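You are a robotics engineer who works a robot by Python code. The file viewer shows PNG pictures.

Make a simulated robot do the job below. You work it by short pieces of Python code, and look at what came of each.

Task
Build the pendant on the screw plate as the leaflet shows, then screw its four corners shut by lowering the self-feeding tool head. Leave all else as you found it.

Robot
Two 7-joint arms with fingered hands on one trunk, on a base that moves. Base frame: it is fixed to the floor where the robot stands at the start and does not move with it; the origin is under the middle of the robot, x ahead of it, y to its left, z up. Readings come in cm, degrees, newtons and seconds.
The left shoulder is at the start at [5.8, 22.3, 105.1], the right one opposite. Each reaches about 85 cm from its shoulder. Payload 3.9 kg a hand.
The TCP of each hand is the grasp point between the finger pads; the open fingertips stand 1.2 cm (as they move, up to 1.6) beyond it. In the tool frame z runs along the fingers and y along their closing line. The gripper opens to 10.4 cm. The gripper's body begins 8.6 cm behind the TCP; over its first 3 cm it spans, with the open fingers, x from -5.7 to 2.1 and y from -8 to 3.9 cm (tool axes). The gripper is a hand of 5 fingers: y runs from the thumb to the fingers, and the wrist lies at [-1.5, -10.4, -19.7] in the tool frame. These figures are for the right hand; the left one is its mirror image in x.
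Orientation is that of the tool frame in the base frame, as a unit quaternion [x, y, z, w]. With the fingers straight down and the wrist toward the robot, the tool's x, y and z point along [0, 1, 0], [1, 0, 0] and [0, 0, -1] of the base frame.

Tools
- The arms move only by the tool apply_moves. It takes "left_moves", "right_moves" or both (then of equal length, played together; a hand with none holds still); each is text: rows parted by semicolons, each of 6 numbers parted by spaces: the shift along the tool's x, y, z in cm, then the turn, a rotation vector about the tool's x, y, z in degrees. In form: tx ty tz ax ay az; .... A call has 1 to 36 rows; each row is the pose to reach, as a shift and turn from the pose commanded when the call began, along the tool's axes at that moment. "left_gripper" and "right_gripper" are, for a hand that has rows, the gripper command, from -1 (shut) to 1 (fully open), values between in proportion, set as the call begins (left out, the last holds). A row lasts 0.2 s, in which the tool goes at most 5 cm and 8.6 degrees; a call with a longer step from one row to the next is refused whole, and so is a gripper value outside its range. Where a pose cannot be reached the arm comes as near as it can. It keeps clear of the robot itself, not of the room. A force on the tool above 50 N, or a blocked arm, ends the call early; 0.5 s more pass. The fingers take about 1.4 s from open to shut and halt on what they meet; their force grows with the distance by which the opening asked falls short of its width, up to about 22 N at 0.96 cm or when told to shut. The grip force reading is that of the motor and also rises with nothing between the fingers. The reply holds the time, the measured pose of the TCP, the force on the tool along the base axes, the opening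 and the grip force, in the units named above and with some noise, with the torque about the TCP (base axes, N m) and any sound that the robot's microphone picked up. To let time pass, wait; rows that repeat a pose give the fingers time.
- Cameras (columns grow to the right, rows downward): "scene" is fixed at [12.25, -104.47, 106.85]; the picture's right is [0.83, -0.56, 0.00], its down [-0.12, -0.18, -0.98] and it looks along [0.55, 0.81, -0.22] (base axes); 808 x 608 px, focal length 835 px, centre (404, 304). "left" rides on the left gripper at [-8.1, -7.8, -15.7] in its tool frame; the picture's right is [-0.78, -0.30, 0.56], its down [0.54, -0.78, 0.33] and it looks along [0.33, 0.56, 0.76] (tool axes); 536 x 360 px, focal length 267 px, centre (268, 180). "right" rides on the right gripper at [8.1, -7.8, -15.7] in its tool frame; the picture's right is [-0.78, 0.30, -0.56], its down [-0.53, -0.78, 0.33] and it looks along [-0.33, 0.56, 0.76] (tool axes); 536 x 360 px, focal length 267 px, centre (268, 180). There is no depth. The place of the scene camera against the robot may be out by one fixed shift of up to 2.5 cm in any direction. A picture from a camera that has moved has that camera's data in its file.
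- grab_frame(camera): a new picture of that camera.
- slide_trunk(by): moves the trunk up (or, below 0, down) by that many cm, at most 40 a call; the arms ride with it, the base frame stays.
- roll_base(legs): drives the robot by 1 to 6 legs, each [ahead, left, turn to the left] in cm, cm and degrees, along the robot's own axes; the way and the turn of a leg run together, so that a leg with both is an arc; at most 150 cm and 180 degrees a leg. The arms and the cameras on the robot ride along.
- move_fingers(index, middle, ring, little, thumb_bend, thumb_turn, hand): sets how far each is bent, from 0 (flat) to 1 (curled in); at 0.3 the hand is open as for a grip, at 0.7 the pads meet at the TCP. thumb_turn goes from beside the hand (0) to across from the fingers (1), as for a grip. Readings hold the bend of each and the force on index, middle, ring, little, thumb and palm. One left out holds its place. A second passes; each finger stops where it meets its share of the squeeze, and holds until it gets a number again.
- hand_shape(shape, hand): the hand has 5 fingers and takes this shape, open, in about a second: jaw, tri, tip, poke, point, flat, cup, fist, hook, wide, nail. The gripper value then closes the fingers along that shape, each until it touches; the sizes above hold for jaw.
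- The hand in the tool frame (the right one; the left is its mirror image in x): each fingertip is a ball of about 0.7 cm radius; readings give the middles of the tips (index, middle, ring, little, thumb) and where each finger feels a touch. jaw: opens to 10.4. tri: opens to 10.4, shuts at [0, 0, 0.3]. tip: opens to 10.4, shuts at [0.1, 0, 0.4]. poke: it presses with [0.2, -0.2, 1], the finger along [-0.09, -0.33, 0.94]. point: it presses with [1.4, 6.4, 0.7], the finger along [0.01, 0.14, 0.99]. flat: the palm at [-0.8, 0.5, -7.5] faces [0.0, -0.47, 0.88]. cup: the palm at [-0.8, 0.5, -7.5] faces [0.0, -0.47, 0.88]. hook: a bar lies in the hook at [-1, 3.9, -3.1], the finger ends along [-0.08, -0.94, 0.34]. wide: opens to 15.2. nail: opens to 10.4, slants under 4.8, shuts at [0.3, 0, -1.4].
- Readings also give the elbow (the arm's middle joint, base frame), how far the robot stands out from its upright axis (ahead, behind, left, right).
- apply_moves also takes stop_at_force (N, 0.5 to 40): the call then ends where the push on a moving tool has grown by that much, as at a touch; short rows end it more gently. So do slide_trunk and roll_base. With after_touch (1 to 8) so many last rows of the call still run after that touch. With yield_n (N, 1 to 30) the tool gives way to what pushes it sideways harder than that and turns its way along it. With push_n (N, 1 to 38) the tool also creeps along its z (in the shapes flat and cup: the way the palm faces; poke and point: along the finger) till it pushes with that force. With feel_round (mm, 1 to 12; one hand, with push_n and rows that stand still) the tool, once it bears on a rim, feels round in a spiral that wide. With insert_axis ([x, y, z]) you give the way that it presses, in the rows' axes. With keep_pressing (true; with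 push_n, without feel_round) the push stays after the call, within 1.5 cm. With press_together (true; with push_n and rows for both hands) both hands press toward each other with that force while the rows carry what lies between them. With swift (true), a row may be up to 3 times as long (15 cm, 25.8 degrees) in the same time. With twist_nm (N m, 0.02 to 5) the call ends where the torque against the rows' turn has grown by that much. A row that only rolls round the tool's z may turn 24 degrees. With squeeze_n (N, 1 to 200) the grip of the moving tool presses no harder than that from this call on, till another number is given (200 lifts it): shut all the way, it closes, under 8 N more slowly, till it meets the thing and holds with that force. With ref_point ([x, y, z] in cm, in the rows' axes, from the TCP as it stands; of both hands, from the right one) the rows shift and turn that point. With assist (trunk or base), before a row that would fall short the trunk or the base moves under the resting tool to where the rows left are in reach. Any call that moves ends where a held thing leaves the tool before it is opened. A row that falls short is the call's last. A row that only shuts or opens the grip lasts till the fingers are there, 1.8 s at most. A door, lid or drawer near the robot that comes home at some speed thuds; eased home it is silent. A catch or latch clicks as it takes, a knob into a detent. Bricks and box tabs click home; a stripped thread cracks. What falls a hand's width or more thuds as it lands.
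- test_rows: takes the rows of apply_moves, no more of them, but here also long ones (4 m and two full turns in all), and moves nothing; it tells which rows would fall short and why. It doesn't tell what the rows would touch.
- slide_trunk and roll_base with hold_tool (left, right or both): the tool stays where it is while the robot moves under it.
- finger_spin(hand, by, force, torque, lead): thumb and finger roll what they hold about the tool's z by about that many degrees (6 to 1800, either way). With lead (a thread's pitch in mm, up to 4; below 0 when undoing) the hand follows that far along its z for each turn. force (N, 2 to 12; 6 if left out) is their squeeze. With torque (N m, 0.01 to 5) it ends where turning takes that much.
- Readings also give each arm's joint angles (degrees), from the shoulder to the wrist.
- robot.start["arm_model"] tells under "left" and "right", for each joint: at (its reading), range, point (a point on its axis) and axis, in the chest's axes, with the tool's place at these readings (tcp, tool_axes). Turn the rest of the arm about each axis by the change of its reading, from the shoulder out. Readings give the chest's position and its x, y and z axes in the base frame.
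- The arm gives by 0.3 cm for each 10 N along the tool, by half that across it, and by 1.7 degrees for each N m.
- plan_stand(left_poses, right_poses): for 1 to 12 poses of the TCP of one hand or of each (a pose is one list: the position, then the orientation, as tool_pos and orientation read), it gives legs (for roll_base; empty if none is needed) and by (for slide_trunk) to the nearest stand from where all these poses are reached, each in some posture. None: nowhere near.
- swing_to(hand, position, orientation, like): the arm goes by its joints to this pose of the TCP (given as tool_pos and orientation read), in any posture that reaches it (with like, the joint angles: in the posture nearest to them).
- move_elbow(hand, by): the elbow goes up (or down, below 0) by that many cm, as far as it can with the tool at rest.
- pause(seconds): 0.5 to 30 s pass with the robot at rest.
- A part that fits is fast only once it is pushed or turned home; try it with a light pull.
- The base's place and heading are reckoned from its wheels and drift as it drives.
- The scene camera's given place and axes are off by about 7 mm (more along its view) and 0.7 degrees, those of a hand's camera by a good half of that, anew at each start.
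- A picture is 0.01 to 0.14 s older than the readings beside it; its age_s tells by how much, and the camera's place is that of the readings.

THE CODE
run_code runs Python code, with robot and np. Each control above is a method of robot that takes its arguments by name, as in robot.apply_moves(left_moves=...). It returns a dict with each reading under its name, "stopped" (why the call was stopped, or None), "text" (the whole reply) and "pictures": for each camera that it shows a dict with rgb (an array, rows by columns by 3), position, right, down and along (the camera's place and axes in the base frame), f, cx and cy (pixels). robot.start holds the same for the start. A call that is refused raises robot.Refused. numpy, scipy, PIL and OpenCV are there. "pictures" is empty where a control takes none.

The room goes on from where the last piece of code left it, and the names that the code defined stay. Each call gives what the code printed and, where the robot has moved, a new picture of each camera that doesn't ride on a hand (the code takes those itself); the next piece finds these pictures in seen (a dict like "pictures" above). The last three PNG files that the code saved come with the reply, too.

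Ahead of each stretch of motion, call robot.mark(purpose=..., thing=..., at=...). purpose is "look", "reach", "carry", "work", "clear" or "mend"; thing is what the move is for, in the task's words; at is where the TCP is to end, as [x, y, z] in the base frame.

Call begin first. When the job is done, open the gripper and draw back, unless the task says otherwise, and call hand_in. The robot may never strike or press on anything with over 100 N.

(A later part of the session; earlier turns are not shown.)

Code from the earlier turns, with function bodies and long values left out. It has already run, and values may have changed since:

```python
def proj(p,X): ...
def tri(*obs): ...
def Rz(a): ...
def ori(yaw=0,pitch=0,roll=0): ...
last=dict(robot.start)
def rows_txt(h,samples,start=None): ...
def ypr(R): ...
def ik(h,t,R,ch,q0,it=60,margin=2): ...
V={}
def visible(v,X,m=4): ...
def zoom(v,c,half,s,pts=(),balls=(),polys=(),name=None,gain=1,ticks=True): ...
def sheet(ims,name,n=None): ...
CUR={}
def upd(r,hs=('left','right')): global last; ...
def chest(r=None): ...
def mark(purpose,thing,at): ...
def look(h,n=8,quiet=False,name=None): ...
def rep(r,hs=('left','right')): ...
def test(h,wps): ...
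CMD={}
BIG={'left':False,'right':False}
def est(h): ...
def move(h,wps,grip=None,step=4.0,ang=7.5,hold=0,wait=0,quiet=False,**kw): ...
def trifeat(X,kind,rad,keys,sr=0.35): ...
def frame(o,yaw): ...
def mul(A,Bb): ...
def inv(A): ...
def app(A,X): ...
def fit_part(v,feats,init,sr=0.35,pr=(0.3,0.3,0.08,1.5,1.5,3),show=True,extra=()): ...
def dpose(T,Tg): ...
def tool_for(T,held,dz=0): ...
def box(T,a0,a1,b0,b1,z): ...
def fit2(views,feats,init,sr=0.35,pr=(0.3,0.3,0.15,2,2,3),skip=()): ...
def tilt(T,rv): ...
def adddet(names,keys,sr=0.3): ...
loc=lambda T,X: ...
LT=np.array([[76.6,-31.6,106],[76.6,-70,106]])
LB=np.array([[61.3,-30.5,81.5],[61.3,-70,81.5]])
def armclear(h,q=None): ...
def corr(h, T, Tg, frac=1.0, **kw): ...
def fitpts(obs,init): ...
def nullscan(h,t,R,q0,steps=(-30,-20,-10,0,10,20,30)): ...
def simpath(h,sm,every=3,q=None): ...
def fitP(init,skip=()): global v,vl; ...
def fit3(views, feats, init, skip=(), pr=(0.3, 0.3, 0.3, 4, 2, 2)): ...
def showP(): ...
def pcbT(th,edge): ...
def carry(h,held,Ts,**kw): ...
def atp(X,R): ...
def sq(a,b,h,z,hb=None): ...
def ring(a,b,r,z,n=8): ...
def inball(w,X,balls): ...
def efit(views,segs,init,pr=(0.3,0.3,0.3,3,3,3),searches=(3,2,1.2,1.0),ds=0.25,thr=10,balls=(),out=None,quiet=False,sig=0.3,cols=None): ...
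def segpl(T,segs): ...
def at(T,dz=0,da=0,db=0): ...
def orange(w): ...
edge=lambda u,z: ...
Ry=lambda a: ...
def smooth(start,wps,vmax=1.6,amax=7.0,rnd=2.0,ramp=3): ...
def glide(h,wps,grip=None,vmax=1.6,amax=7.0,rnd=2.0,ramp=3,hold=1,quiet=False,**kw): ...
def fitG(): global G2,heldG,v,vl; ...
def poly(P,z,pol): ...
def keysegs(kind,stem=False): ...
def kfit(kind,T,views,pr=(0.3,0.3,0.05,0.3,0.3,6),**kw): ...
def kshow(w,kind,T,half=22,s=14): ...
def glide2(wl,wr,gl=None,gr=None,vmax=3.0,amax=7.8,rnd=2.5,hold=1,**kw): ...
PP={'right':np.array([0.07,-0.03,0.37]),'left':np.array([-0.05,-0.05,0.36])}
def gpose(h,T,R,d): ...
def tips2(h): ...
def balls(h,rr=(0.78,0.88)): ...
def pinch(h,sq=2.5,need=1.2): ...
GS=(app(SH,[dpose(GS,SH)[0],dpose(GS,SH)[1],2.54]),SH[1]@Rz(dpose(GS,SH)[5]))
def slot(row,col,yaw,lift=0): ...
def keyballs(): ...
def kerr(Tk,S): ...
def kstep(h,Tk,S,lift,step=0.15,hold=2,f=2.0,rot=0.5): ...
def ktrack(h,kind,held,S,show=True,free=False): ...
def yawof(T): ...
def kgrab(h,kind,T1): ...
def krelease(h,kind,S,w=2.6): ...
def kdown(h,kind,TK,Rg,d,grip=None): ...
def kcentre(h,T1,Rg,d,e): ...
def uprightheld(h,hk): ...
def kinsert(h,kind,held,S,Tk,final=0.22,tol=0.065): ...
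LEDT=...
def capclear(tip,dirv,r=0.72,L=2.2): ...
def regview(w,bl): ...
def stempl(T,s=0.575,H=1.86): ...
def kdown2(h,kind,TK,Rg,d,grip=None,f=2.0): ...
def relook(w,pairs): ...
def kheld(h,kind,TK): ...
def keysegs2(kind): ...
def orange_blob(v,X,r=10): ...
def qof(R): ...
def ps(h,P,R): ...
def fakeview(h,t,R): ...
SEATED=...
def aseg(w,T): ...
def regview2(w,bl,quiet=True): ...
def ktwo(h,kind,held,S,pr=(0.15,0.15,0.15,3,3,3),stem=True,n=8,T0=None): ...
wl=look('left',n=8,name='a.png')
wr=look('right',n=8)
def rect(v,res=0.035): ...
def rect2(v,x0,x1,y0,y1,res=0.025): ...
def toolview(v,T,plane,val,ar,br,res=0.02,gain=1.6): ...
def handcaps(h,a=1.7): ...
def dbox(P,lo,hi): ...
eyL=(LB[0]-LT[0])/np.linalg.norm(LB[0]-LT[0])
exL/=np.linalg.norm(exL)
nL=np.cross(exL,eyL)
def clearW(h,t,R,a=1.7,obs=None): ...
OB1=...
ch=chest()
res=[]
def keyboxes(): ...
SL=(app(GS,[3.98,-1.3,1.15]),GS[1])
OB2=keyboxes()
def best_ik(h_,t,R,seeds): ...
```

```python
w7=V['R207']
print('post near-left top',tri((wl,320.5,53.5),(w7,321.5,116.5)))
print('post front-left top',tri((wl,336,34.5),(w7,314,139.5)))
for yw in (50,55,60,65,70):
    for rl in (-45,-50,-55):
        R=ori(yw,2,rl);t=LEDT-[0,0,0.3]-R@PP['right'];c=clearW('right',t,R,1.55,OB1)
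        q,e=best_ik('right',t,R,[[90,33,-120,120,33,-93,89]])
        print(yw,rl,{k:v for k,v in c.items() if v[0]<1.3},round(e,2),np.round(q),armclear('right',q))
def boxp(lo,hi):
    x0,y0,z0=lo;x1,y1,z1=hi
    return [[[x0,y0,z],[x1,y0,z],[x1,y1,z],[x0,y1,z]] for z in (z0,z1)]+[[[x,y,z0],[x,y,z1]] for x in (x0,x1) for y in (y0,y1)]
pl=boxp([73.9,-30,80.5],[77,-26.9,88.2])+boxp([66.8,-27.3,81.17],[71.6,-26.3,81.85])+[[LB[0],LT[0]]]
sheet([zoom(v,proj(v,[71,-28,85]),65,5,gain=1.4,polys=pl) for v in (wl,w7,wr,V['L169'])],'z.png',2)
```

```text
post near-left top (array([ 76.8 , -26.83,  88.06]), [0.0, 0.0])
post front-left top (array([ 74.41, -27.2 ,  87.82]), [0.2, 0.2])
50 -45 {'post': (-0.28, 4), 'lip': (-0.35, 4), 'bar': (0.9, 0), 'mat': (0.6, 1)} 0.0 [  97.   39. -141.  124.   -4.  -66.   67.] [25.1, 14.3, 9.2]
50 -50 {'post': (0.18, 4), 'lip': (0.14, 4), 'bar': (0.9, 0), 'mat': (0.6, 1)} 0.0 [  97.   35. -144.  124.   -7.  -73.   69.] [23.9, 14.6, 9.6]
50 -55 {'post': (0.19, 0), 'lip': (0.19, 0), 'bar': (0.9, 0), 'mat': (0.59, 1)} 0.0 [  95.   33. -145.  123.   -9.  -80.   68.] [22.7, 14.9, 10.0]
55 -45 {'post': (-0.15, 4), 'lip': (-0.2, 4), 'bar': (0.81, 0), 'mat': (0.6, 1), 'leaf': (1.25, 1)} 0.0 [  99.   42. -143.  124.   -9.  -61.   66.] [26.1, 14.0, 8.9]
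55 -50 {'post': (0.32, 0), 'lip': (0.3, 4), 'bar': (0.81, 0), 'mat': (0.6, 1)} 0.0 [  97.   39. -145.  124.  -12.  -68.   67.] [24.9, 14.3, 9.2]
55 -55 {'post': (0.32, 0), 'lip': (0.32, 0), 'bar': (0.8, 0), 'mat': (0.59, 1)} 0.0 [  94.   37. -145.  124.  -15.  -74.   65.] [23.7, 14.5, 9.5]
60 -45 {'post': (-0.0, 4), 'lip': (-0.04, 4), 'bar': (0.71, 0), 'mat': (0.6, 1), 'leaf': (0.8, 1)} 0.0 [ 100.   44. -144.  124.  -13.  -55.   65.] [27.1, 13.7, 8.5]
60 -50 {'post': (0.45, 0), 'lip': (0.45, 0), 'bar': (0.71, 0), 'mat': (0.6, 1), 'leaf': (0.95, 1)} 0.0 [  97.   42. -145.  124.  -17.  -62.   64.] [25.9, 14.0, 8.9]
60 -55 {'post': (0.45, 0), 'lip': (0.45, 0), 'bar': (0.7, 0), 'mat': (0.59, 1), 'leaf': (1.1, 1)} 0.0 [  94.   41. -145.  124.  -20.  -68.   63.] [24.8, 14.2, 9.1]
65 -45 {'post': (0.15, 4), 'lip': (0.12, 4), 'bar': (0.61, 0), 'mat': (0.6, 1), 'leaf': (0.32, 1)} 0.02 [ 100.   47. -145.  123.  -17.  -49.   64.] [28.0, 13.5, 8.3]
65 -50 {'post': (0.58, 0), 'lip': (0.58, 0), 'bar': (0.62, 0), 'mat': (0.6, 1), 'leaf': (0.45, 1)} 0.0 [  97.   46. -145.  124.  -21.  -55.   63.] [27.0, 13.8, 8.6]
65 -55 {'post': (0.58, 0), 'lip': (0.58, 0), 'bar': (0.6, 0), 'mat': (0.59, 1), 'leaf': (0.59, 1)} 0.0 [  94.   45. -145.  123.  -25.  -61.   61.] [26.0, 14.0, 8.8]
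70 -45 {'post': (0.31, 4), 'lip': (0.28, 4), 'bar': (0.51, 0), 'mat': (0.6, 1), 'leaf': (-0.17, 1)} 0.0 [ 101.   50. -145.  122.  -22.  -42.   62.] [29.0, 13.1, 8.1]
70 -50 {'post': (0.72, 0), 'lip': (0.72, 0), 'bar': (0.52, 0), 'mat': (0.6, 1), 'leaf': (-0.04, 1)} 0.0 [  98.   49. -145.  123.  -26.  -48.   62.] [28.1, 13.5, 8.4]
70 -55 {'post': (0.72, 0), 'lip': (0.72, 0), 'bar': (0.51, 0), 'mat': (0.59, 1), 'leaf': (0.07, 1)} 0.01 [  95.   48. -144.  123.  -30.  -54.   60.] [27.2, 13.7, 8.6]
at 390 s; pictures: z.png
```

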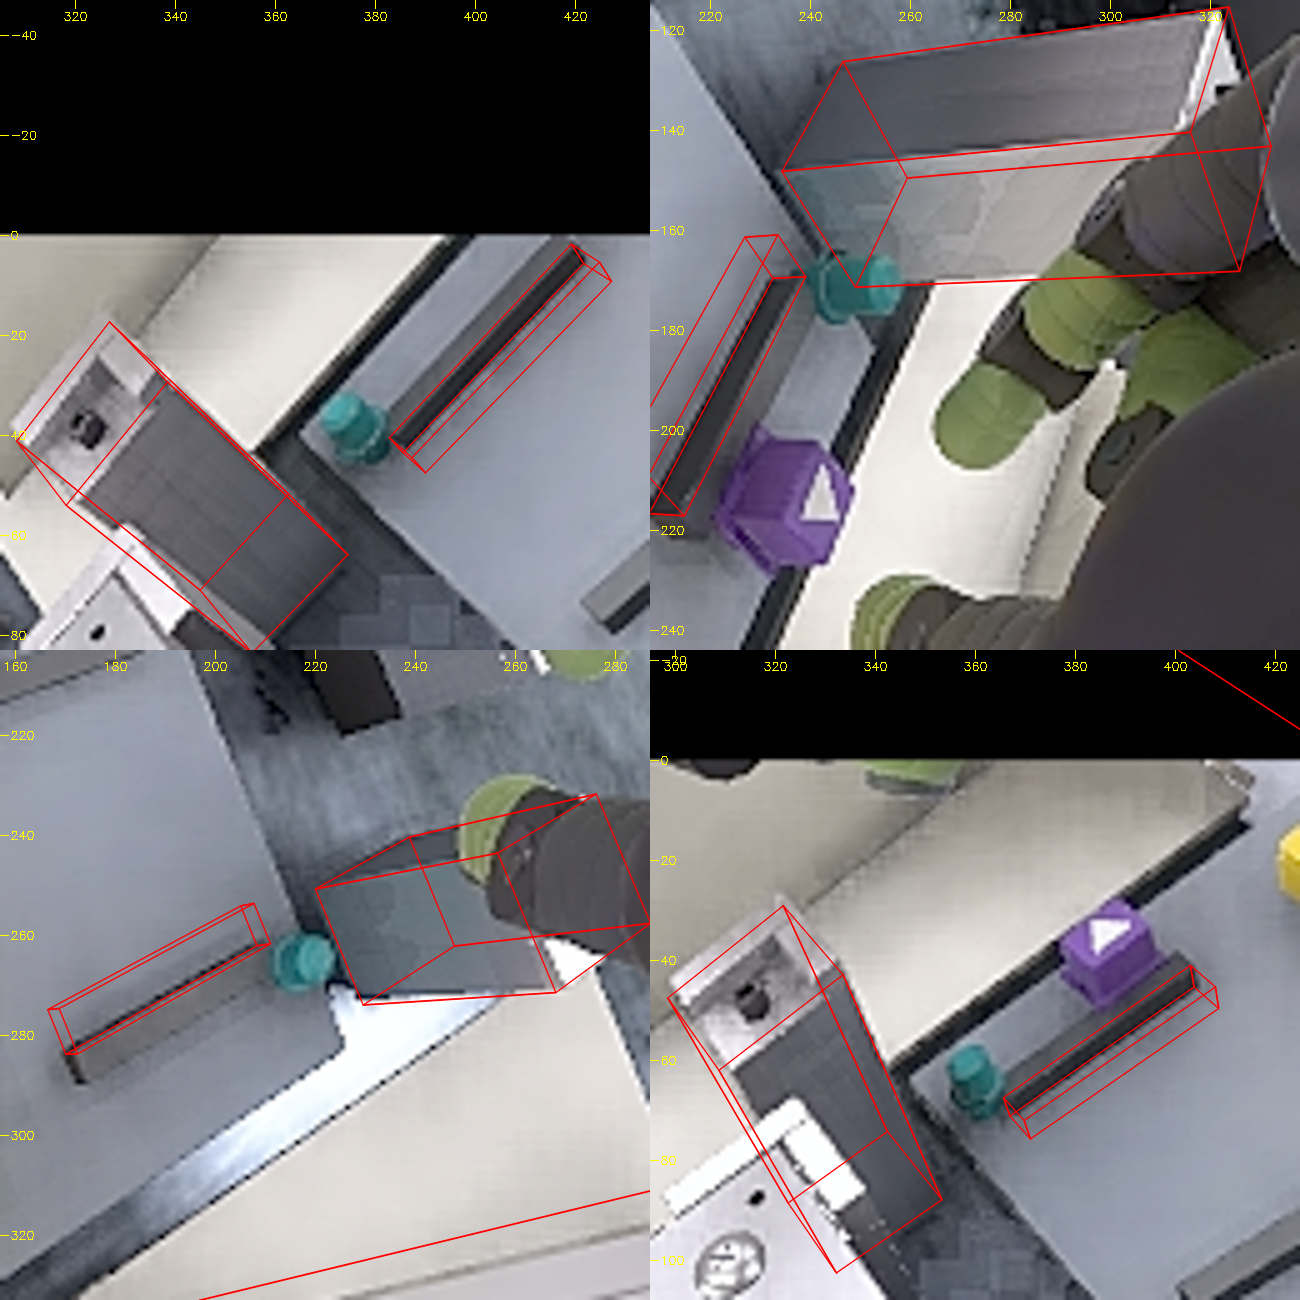

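```python
OB1['bar']=([66.7,-27.95,80],[71.4,-27.15,81.85])
for t in ([84,2,97],[82,5,97],[80,4,97],[85,4,98],[78,5,96]):
  for yw in (-90,-75,-60):
    v=fakeview('left',np.array(t,float),ori(yw,0,5))
    ok=[all(visible(v,X+o,12) for o in ([0,0,0],[1.5,1.5,0],[-1.5,-1.5,0],[1.5,-1.5,0],[-1.5,1.5,0])) for X in (LEDT,SL[0])]
    if any(ok): print(t,yw,np.round(v['position']),np.round(proj(v,LEDT)),np.round(proj(v,SL[0])),ok)
h='right';Rg=ori(61,2,-51);g=(LEDT-[0,0,0.33]-Rg@PP[h],Rg);back=-Rg[:,2]
hov=(g[0]+back*1.9+[0,0,0.7],Rg);st=est(h)
wp=[([68.5,-23,93],ori(48,1,-25)),(g[0]+back*5+[0,0.5,1.8],Rg),hov]
sm=smooth(st,wp,2.4,7,2,3)
for p,R in sm[::2]+[hov,((hov[0]+g[0])/2,Rg),g]:
    c=clearW(h,p,R,1.67,OB1);print(np.round(p,1),{k:v for k,v in c.items() if v[0]<1.5})
q=simpath(h,sm+[g]);test(h,wp+[g])
```

```text
[84, 2, 97] -90 [ 75.  10. 112.] [325.  34.] [221. 165.] [True, False]
[84, 2, 97] -60 [ 72.   4. 112.] [457. -17.] [262. 116.] [False, True]
[82, 5, 97] -90 [ 73.  13. 112.] [307.  35.] [206. 156.] [True, False]
[82, 5, 97] -60 [ 70.   7. 112.] [435. -26.] [252.  98.] [False, True]
[80, 4, 97] -90 [ 71.  12. 112.] [300.  47.] [198. 171.] [True, False]
[85, 4, 98] -90 [ 76.  12. 113.] [328.  27.] [229. 151.] [True, False]
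[85, 4, 98] -60 [ 73.   6. 113.] [467. -27.] [276. 103.] [False, True]
[78, 5, 96] -90 [ 69.  13. 111.] [285.  49.] [181. 172.] [True, False]
[ 69.9 -23.9  96.1] {}
[ 69.1 -23.4  94.3] {}
[ 68.5 -23.5  92. ] {}
[ 68.3 -24.7  89.5] {}
[ 69.2 -26.1  86.5] {}
[ 70.4 -27.1  84.7] {'leaf': (1.14, 1)}
[ 70.4 -27.1  84.7] {'leaf': (1.14, 1)}
[ 71.1 -27.4  83.8] {'post': (1.19, 0), 'lip': (1.19, 0), 'bar': (1.15, 1), 'leaf': (0.89, 1)}
[ 71.7 -27.8  82.8] {'post': (0.46, 0), 'lip': (0.46, 0), 'bar': (0.75, 1), 'mat': (0.56, 1), 'leaf': (0.84, 1)}
0 [ 69.9 -23.9  96.1] [ 116.   53. -122.  125.   63.  -45.   43.] 0.0 elb [ 48. -56. 125.] [34.3, 18.4, 14.0]
3 [ 68.6 -23.2  93.2] [ 111.   49. -124.  133.   37.  -54.   51.] 0.0 elb [ 50. -54. 123.] [31.5, 20.6, 16.0]
6 [ 68.3 -24.7  89.5] [ 100.   48. -131.  137.    4.  -64.   52.] 0.0 elb [ 51. -54. 119.] [28.4, 20.4, 15.6]
9 [ 70.  -26.8  85.3] [  92.   49. -135.  130.  -14.  -63.   52.] 0.0 elb [ 51. -54. 116.] [27.0, 16.9, 11.8]
11 [ 71.7 -27.8  82.8] [  90.   49. -135.  124.  -18.  -59.   55.] 0.0 elb [ 51. -54. 115.] [26.4, 14.0, 8.9]
TEST every row is in reach
at 390 s; pictures: scene
```

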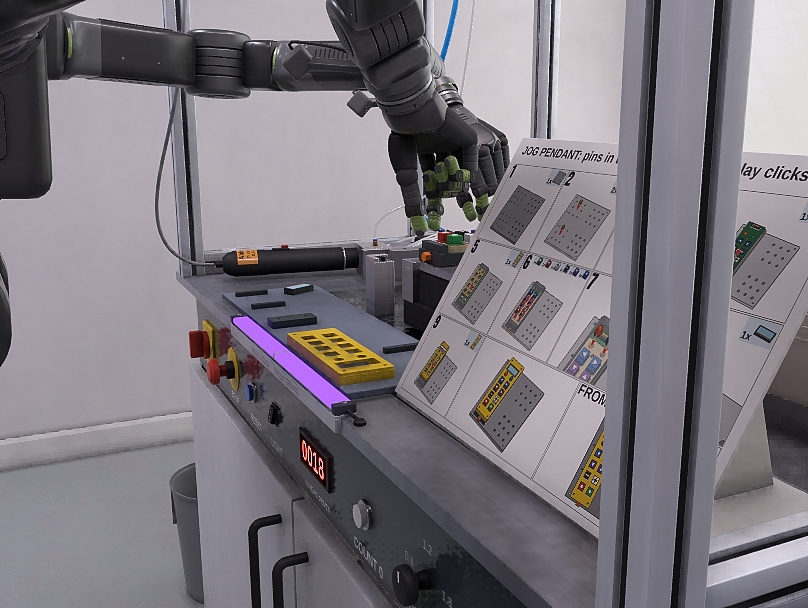

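```python
mark('reach','teal LED',g[0])
r=glide(h,wp,vmax=2.2,rnd=2,hold=2)
w=look(h,n=8,name='a.png');wl=look('left',n=8)
def cyl(T,r,z0,z1,n=24): return [[app(T,[r*np.cos(a),r*np.sin(a),z]) for a in np.linspace(0,6.283,n)] for z in (z0,z1)]
TL=(LEDT.copy(),np.eye(3))
sheet([zoom(v,proj(v,LEDT-[0,0,0.7]),30,11,polys=cyl(TL,0.5,0,-1.0)+cyl(TL,0.65,-1.0,-1.15)+cyl(TL,0.35,-1.15,-1.76),balls=list(zip(tips2(h),(0.7,0.85))),gain=1.4) for v in (w,wl)],'z.png')
```

```text
right t=392.6 [ 70.32 -27.15  84.66] ypr [ 60.88   1.94 -51.05] F [ 0.99  0.16 -0.2 ] T [0.   0.04 0.02] w 1.9 g 0.1 ff [0.0, 0.0, 0.1, 0.1, 0.1, 0.0] q [83.2, 53.5, -125.0, 128.8, -14.6, -60.7, 44.8] elb [ 48.7  -55.87 112.94]
  >> right_mean force [-0.16, -0.16, -0.12]
R266 n 4 med 0.19 d [-0.    0.17 -0.06 -0.   -0.05  0.02] tool [ 70.48 -27.17  84.63] [ 60.85   1.92 -51.07] raw-tool [-0.16  0.02  0.03]
L267 n 7 med 0.14 d [ 0.03 -0.02 -0.04 -0.05  0.05 -0.01] tool [85.32 -8.31 95.03] [-90.01   1.91  15.02] raw-tool [ 0.02  0.11 -0.01]
at 393 s; pictures: scene, a.png, z.png
```

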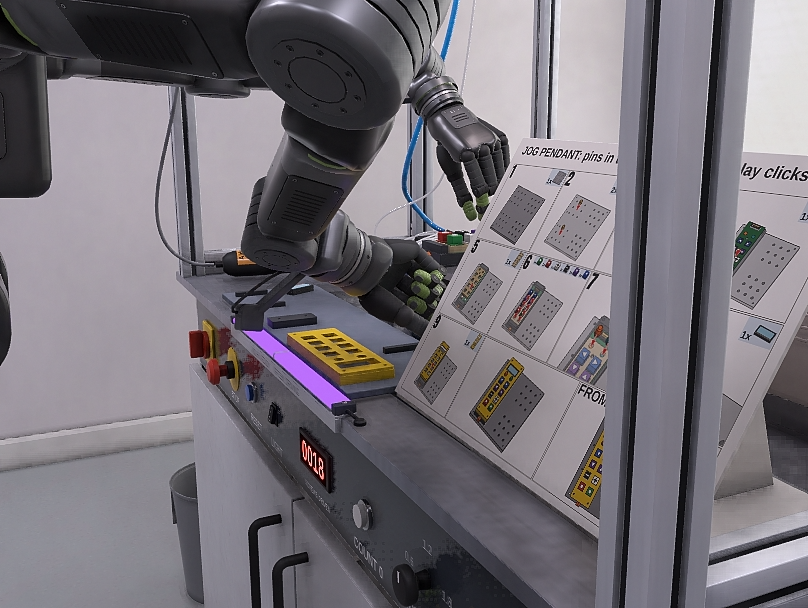

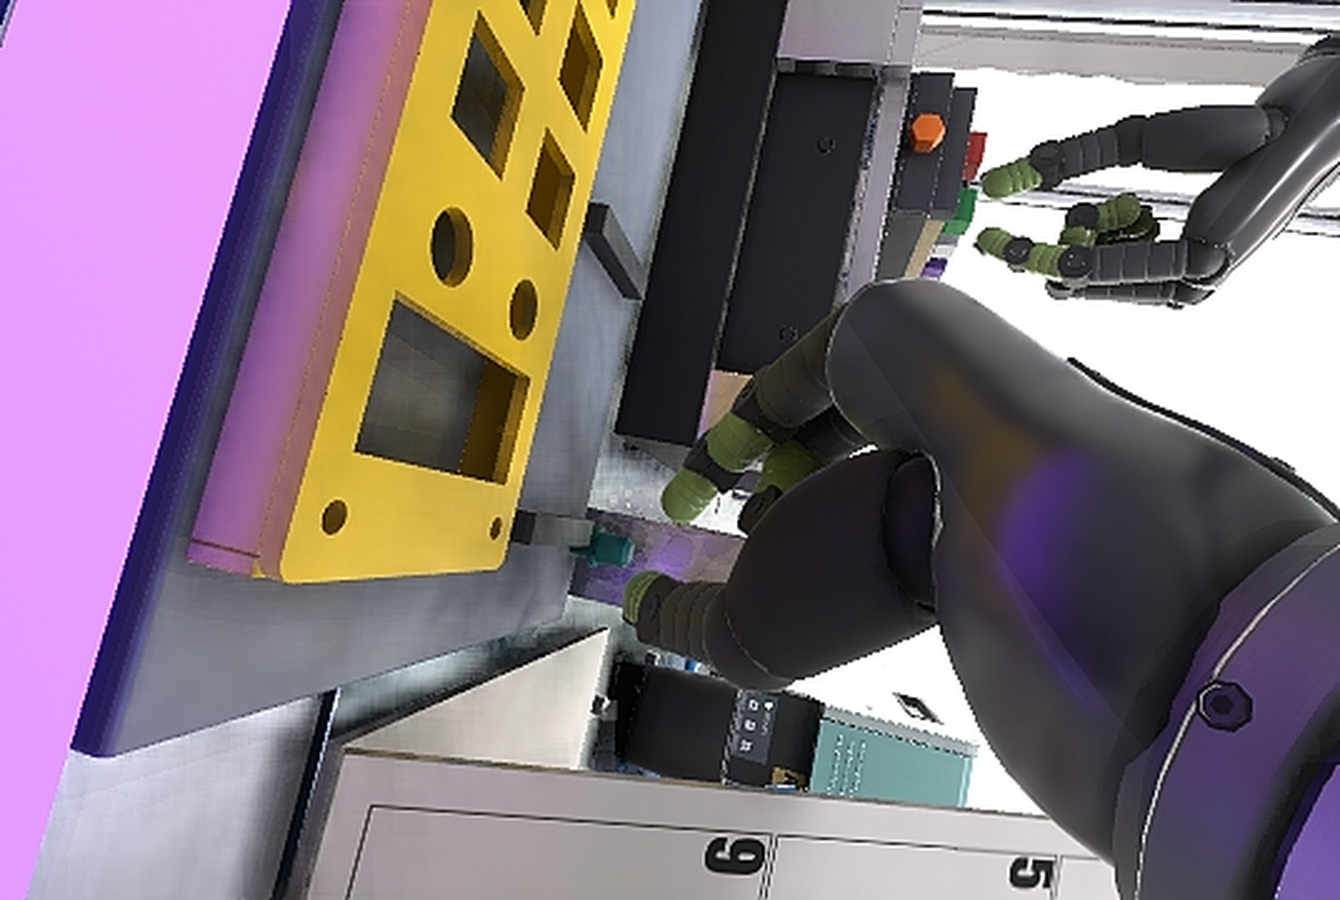

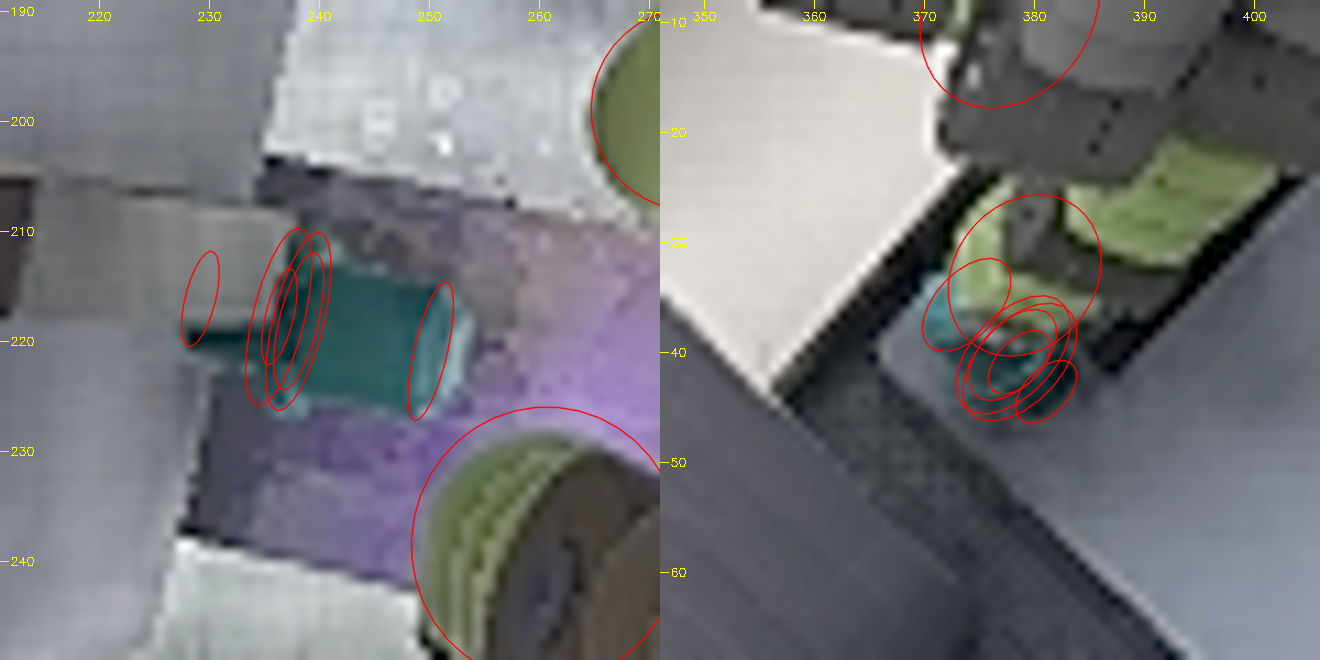

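```python
g=(LEDT-[0,0,0.24]-Rg@PP[h],Rg);st=est(h);off=st[0]-CUR[h][0];Rc=Rg@CUR[h][1].T@st[1]
r=move(h,[(g[0]+off,Rc)],step=0.45,hold=2,stop_at_force=2.5)
w=look(h,n=8);wl=look('left',n=8)
print(app(CUR[h],PP[h])-LEDT,(tips2(h)-LEDT)@ori(61))
TL=(LEDT+[0,0,0.1],np.eye(3))
def ledpl(T): return cyl(T,0.5,-0.12,-1.1)+cyl(T,0.63,-1.1,-1.25)+cyl(T,0.38,-1.25,-1.86)
sheet([zoom(v,proj(v,LEDT-[0,0,0.7]),30,11,polys=ledpl(TL),balls=list(zip(tips2(h),(0.7,0.75))),gain=1.4) for v in (w,wl)],'z.png')
```

```text
right t=394.2 [ 71.58 -27.65  83.07] ypr [ 60.98   1.89 -51.07] F [ 0.64 -0.2   0.2 ] T [ 0.04  0.03 -0.04] w 1.9 g 0.1 ff [0.0, 0.0, 0.0, 0.0, 0.0, 0.0] q [81.4, 52.8, -124.4, 124.5, -16.3, -57.8, 46.3] elb [ 48.83 -55.58 112.13]
  >> right_mean force [0.01, -0.37, -0.12]
R268 n 5 med 0.25 d [-0.02  0.11 -0.    0.04 -0.04 -0.06] tool [ 71.81 -27.64  83.  ] [ 60.96   1.98 -51.14] raw-tool [-0.23 -0.01  0.07]
L269 n 7 med 0.17 d [ 0.03 -0.   -0.03 -0.05  0.06 -0.01] tool [85.33 -8.3  95.03] [-90.01   1.92  15.  ] raw-tool [ 0.02  0.1  -0.03]
[ 0.08  0.13 -0.16] [[-0.04  1.82  0.07]
 [-0.06 -1.52  0.14]]
at 394 s; pictures: scene, z.png
```

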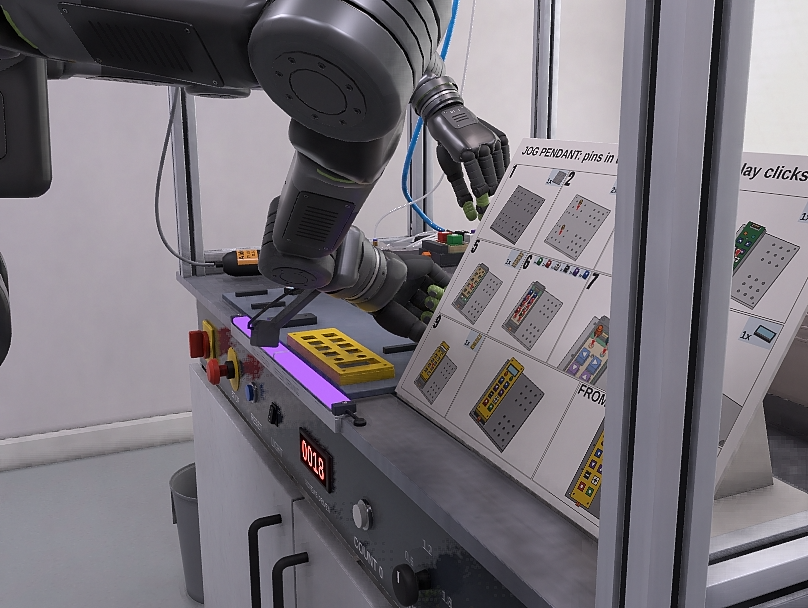

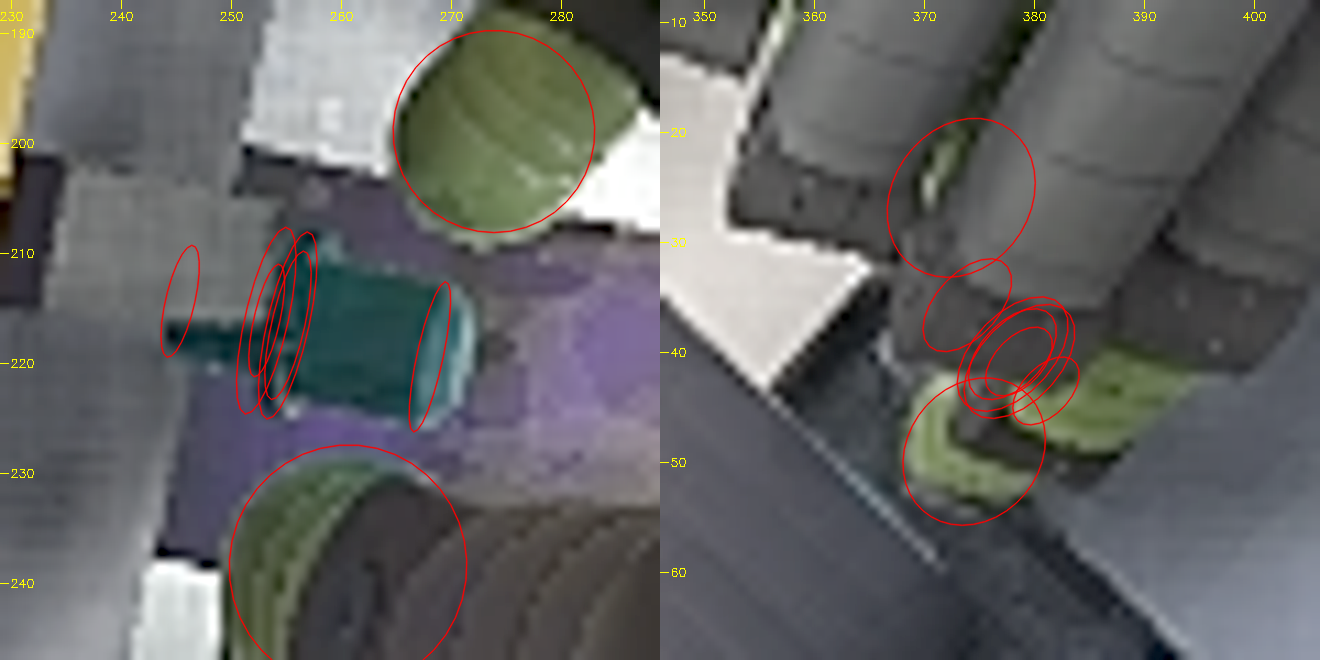

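```python
r=pinch(h,2.5)
w=look(h,n=8)
TL=(np.array([71.97,-27.92,83.12]),np.eye(3))
LD=dict(c=0.5,f=0.63,s=0.39,h=1.15,H=1.95)
def ledpl(T): return cyl(T,0.4,0,0)[:1]+cyl(T,LD['c'],-0.14,-LD['h'])+cyl(T,LD['f'],-LD['h'],-LD['h']-0.08)+cyl(T,LD['s'],-1.88,-1.88)[:1]
zoom(w,proj(w,TL[0]-[0,0,0.9]),28,18,polys=ledpl(TL),gain=1.6,name='z.png')
print(mul(inv(w['tool']),TL)[0])
```

```text
right t=395.6 [ 71.53 -27.66  83.08] ypr [ 60.93   2.03 -51.01] F [-0.34  0.25  0.9 ] T [0.04 0.02 0.01] w 0.45 g 2.7 ff [3.0, 0.0, 0.1, 0.0, 3.0, 0.1] q [81.4, 52.9, -124.4, 124.6, -16.3, -57.8, 46.3] elb [ 48.96 -55.1  112.18]
  >> right_mean force [0.1, 0.2, 0.06]
  >> right_touch [[0.0, 0.49, 0.49], None, None, None, [-0.04, -0.49, 0.47]]
[[0.08, 0.99, 0.48], [-0.81, -0.38, -5.06], [-2.49, -0.68, -5.87], [-3.73, -0.77, -6.55], [-0.01, -1.08, 0.33]]
R270 n 5 med 0.27 d [-0.03  0.12 -0.01 -0.08 -0.02  0.03] tool [ 71.76 -27.67  83.02] [ 60.85   2.07 -51.13] raw-tool [-0.23  0.01  0.06]
[-0.27 -0.11  0.17]
at 396 s; pictures: scene, z.png
```

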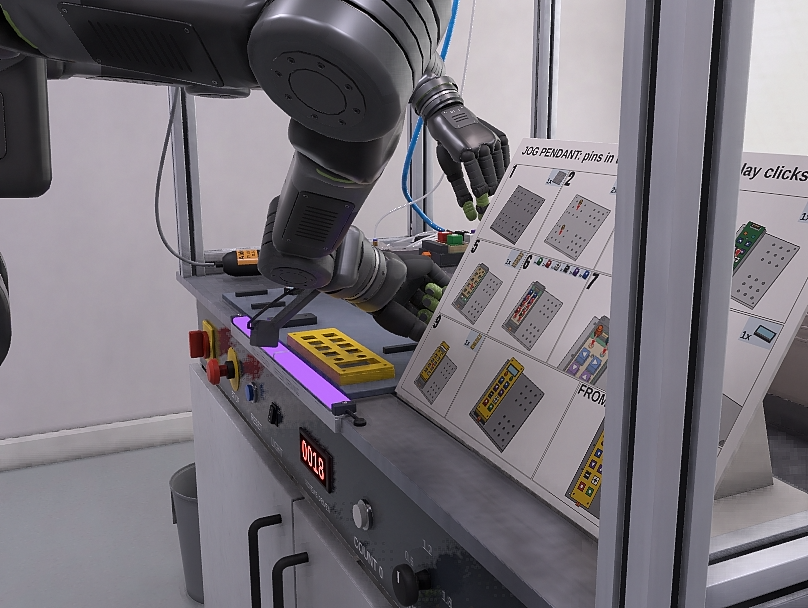

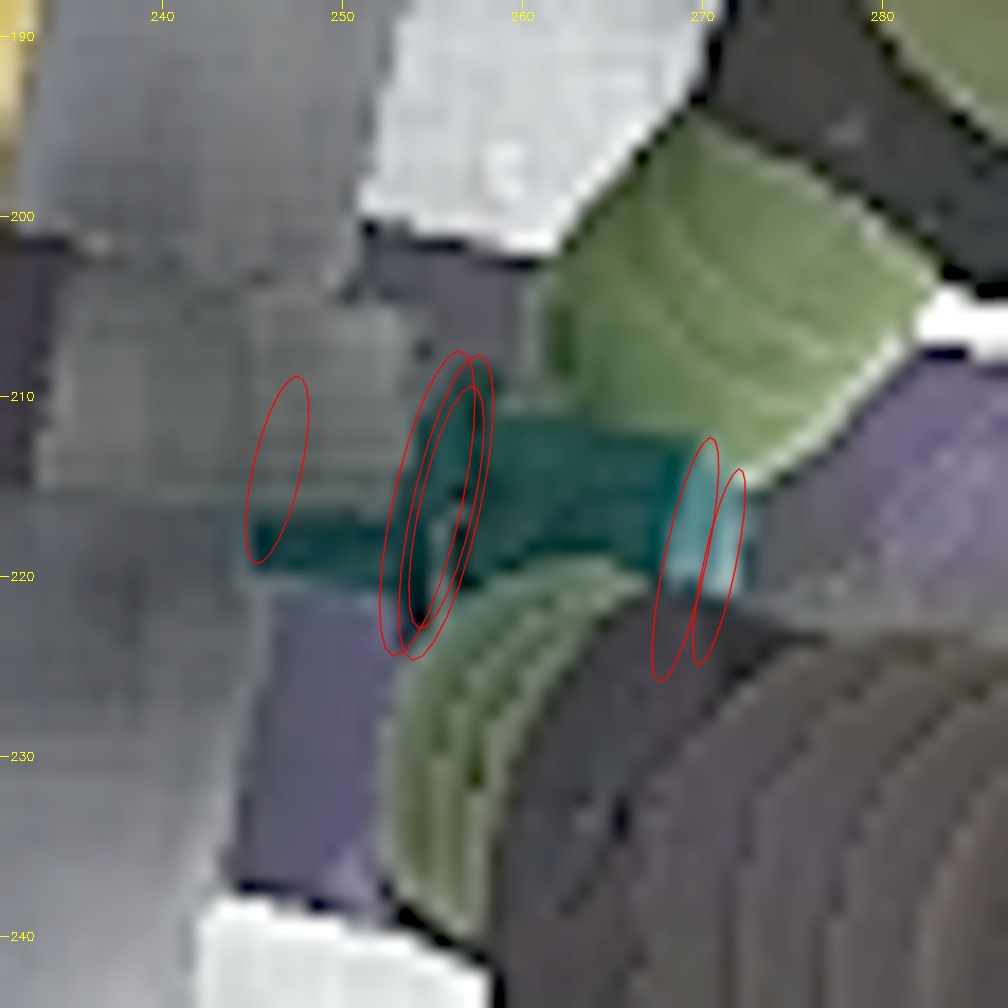

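```python
heldL=mul(inv(w['tool']),(TL[0]+Rg@[0,0.06,0],np.eye(3)))
SL=(app(GS,[3.98,-1.3,1.23]),Rz(82-61));Tg=tool_for(SL,heldL,1.3);print(Tg[0],ypr(Tg[1]))
st=est(h);t,R=st
wp=[(t+[-0.15,0.15,1.3],R),(t+back*3+[0,0.8,3.2],R),([69.5,-22,93],ori(66,2,-51)),([76,-16,96.3],ori(74,2,-51)),(Tg[0]+[-2.5,-0.3,2.3],Tg[1]),(Tg[0]+[0,0,1.3],Tg[1]),Tg]
sm=smooth(st,wp,2.2,7,1.2,3);print(len(sm))
OB={**OB1,**OB2}
for p,Rr in sm:
    c=clearW(h,p,Rr,1.05,OB);lb=app(mul((p,Rr),heldL),[0,0,-1.95]);cl=min(dbox(lb[None],*b)[0] for b in OB.values())-0.4
    print(np.round(p,1),{k:v for k,v in c.items() if v[0]<1.0},round(cl,2))
q=simpath(h,sm);test(h,wp)
```

```text
[ 90.04 -10.94  94.  ] [ 81.85   2.07 -51.13]
20
[ 71.7 -27.6  83.7] {'post': (0.71, 0), 'lip': (0.71, 0), 'bar': (0.92, 1)} 0.12
[ 71.3 -27.2  85. ] {} 0.88
[ 70.4 -26.4  86.7] {} 2.66
[ 69.7 -25.5  88.4] {} 3.74
[ 69.6 -24.3  90.1] {} 4.33
[ 69.5 -23.   91.7] {} 5.23
[ 69.9 -21.6  93.2] {} 5.79
[ 71.4 -20.3  93.9] {} 4.81
[ 72.8 -19.   94.7] {} 4.18
[ 74.2 -17.6  95.4] {} 4.05
[ 75.7 -16.3  96.1] {} 4.49
[ 77.5 -15.4  96.3] {} 4.0
[ 79.5 -14.6  96.3] {} 3.01
[ 81.4 -13.8  96.3] {} 2.38
[ 83.3 -13.   96.3] {} 1.75
[ 85.3 -12.2  96.3] {} 1.36
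[ 87.2 -11.4  96.3] {} 1.26
[ 89.2 -11.   95.6] {} 0.84
[ 90.  -10.9  94.7] {} 0.88
[ 90.  -10.9  94. ] {'k1': (0.8, 1)} 0.18
0 [ 71.7 -27.6  83.7] [  82.   53. -124.  125.  -16.  -58.   46.] 0.0 elb [ 49. -56. 113.] [27.1, 14.5, 9.4]
3 [ 69.7 -25.5  88.4] [  87.   53. -123.  134.   -8.  -64.   41.] 0.0 elb [ 49. -55. 115.] [27.7, 18.9, 14.0]
6 [ 69.9 -21.6  93.2] [  95.   49. -120.  137.    3.  -63.   37.] 0.0 elb [ 51. -54. 117.] [27.8, 21.4, 17.1]
9 [ 74.2 -17.6  95.4] [ 100.   43. -118.  129.   11.  -54.   33.] 0.0 elb [ 53. -51. 120.] [27.0, 19.4, 16.2]
12 [ 79.5 -14.6  96.3] [ 102.   37. -117.  117.   16.  -43.   30.] 0.0 elb [ 55. -49. 121.] [26.1, 16.3, 14.9]
15 [ 85.3 -12.2  96.3] [ 102.   31. -118.  102.   21.  -30.   26.] 0.0 elb [ 57. -46. 122.] [24.9, 12.9, 13.6]
18 [ 90.  -10.9  94.7] [ 100.   25. -119.   88.   23.  -21.   24.] 0.0 elb [ 59. -42. 121.] [23.1, 10.1, 12.3]
19 [ 90.  -10.9  94. ] [  99.   25. -119.   88.   22.  -21.   24.] 0.01 elb [ 59. -42. 120.] [22.7, 9.8, 12.1]
TEST every row is in reach
at 396 s; pictures: scene
```

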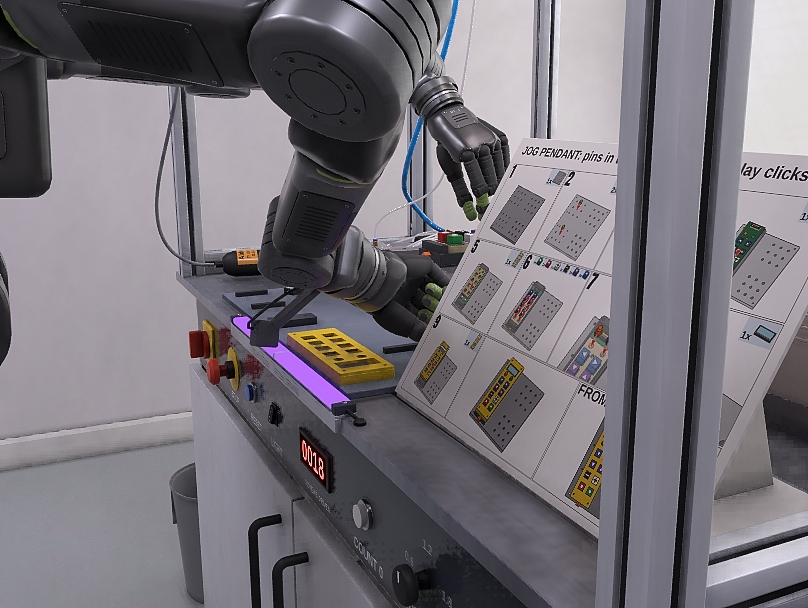

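```python
Tp=tool_for(SL,heldL,0.9);C,N=handcaps('right',1.05);PC=C[:,:3]@Tp[1].T+Tp[0]
def rayclear(cam,X):
    d=cam-X;L=np.linalg.norm(d);d/=L;s=np.clip((PC-X)@d,0,L);m=(np.linalg.norm(PC-X-s[:,None]*d,axis=1)-C[:,3]).min()
    pts=X+np.arange(0.6,8,0.1)[:,None]*d
    return round(float(m),2),round(float(min(dbox(pts,*b).min() for k,b in OB2.items() if k[0]=='k')),2)
Xh=app(SL,[0,0,-1.2]);res=[]
for u in (78,82,86,90):
  for v_ in (2,6,10):
    for z in (93,97):
      for yw in (-105,-90,-75,-60,-45):
        for pt,rl in ((0,0),(20,0),(0,-15),(20,-15)):
            R=ori(yw,pt,rl);t=np.array([u,v_,z],float);v=fakeview('left',t,R)
            if not all(visible(v,Xh+o,12) for o in ([0,0,0],[1,1,0],[-1,-1,0],[0,0,2])): continue
            a_,b_=rayclear(v['position'],Xh)
            if a_>0.25 and b_>0.3:
                q,e,P=ik('left',t,R,ch,np.array(last['left_joint angles']))
                if e<0.1: res.append((round(float(np.linalg.norm(v['position']-Xh)),1),a_,b_,u,v_,z,yw,pt,rl,np.round(v['position']).tolist(),np.round(proj(v,Xh)).tolist()))
res.sort();print(len(res))
for x in res[:25]: print(x)
```

```text
48
(27.7, 0.31, 0.46, 90, 2, 93, -45, 20, -15, [78.0, 9.0, 107.0], [341.0, 131.0])
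(29.0, 0.41, 0.63, 90, 2, 93, -60, 20, -15, [80.0, 12.0, 107.0], [310.0, 135.0])
(29.2, 0.58, 0.44, 90, 2, 93, -75, 20, 0, [79.0, 12.0, 105.0], [289.0, 132.0])
(30.7, 0.53, 0.46, 90, 6, 93, -45, 20, -15, [78.0, 13.0, 107.0], [356.0, 108.0])
(31.0, 0.26, 0.48, 82, 6, 93, -45, 0, 0, [71.0, 6.0, 109.0], [272.0, 53.0])
(31.6, 0.31, 0.46, 86, 6, 93, -75, 0, 0, [76.0, 11.0, 109.0], [231.0, 92.0])
(32.2, 0.52, 0.63, 90, 6, 93, -60, 20, -15, [80.0, 16.0, 107.0], [317.0, 114.0])
(32.4, 0.34, 0.35, 82, 6, 93, -60, 0, 0, [71.0, 9.0, 109.0], [235.0, 79.0])
(32.5, 0.64, 0.44, 90, 6, 93, -75, 20, 0, [79.0, 16.0, 105.0], [291.0, 111.0])
(32.7, 0.35, 0.51, 90, 6, 97, -60, 20, 0, [77.0, 13.0, 109.0], [343.0, 119.0])
(32.9, 0.29, 0.34, 86, 6, 97, -45, 20, 0, [71.0, 9.0, 109.0], [348.0, 115.0])
(32.9, 0.35, 0.4, 86, 2, 97, -75, 20, 0, [75.0, 12.0, 109.0], [282.0, 169.0])
(33.0, 0.43, 0.39, 86, 10, 93, -60, 0, 0, [75.0, 13.0, 109.0], [269.0, 38.0])
(33.1, 0.38, 0.75, 90, 10, 93, -75, 0, 0, [80.0, 15.0, 109.0], [258.0, 49.0])
(33.2, 0.59, 0.32, 82, 2, 97, -45, 20, 0, [67.0, 5.0, 109.0], [307.0, 143.0])
(33.5, 0.4, 0.6, 86, 2, 97, -90, 20, 0, [78.0, 15.0, 109.0], [260.0, 187.0])
(33.5, 0.41, 0.42, 90, 10, 97, -45, 20, 0, [75.0, 13.0, 109.0], [394.0, 82.0])
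(33.6, 0.74, 0.32, 78, 6, 93, -45, 0, 0, [67.0, 6.0, 109.0], [245.0, 58.0])
(33.7, 0.64, 0.33, 86, 6, 93, -60, 20, -15, [76.0, 16.0, 107.0], [286.0, 121.0])
(33.9, 0.28, 0.72, 86, 10, 93, -60, 0, -15, [79.0, 15.0, 110.0], [273.0, 53.0])
(33.9, 0.6, 0.46, 90, 10, 93, -45, 20, -15, [78.0, 17.0, 107.0], [369.0, 87.0])
(34.2, 0.26, 0.83, 90, 6, 97, -60, 20, -15, [80.0, 16.0, 111.0], [327.0, 141.0])
(34.3, 0.42, 0.67, 90, 6, 97, -75, 20, 0, [79.0, 16.0, 109.0], [310.0, 134.0])
(34.3, 0.54, 0.36, 82, 2, 97, -60, 20, 0, [69.0, 9.0, 109.0], [281.0, 160.0])
(34.5, 0.29, 0.4, 82, 10, 93, -45, 0, -15, [74.0, 13.0, 110.0], [290.0, 41.0])
at 396 s; pictures: none, as the robot has not moved
```

```python
mark('carry','teal LED',Tg[0]);sl_=est('left')
def glide2b(wl,wr,gl=None,gr=None,vl=2.6,vr=2.2,rl=2.0,rr=1.2,hold=2,**kw):
    a0,b0=est('left'),est('right')
    a=smooth(a0,[(np.array(p,float),R) for p,R in wl],vl,7,rl,3);b=smooth(b0,[(np.array(p,float),R) for p,R in wr],vr,7,rr,3);n=max(len(a),len(b))
    a+=[a[-1]]*(n+hold-len(a));b+=[b[-1]]*(n+hold-len(b));assert len(a)<=36,len(a)
    k=dict(left_moves=rows_txt('left',a,a0),right_moves=rows_txt('right',b,b0))
    if gl is not None: k['left_gripper']=float(gl)
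    if gr is not None: k['right_gripper']=float(gr)
    r=upd(robot.apply_moves(**k,**kw))
    for h_,s in (('left',a),('right',b)):
        BIG[h_]=True;CMD[h_]=s[-1]
        if r['stopped']: CMD.pop(h_,None)
    rep(r);return r
r=glide2b([(sl_[0]+[0,1,2.2],sl_[1]),([86,7,94.5],ori(-70))],wp)
w=look(h,n=8,name='a.png');wl=look('left',n=8)
T0=mul(w['tool'],heldL);holeL=cyl(SL,0.44,-1.23,-1.23)[:1]
sheet([zoom(v,proj(v,app(T0,[0,0,-1.3])),26,13,polys=ledpl(T0)+holeL,gain=1.5) for v in (w,wl)],'z.png')
```

```text
left t=400.8 [86.02  7.05 94.46] ypr [-70.36   0.34  -0.03] F [0.54 0.39 0.  ] T [ 0.01 -0.02  0.  ] w 1.52 g 0.1 ff [0.0, 0.0, 0.0, 0.1, 0.0, 0.0] q [88.1, 33.7, -87.7, 63.9, 113.5, -61.1, -47.7] elb [ 56.35  30.5  115.57]
right t=400.8 [ 89.68 -10.81  93.92] ypr [ 82.19   2.03 -51.12] F [-0.25  0.26  0.1 ] T [ 0.03  0.02 -0.02] w 0.4 g 2.4 ff [2.8, 0.0, 0.1, 0.0, 2.7, 0.0] q [99.4, 25.3, -118.7, 89.2, 21.6, -21.2, 24.1] elb [ 58.36 -42.78 120.01]
  >> left_mean force [0.15, -0.03, 0.13]
  >> right_mean force [0.06, 0.33, 0.12]
  >> right_touch [[0.03, 0.48, 0.49], None, None, None, [-0.02, -0.49, 0.41]]
R271 n 0 med None d None tool [ 89.87 -11.    94.13] [ 82.26   1.98 -51.12] raw-tool [-0.18  0.19 -0.21]
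L272 n 9 med 0.21 d [ 0.06 -0.04 -0.04  0.01 -0.02 -0.02] tool [85.97  6.99 94.48] [-70.39   0.28  -0.11] raw-tool [ 0.05  0.07 -0.02]
at 401 s; pictures: scene, a.png, z.png
```

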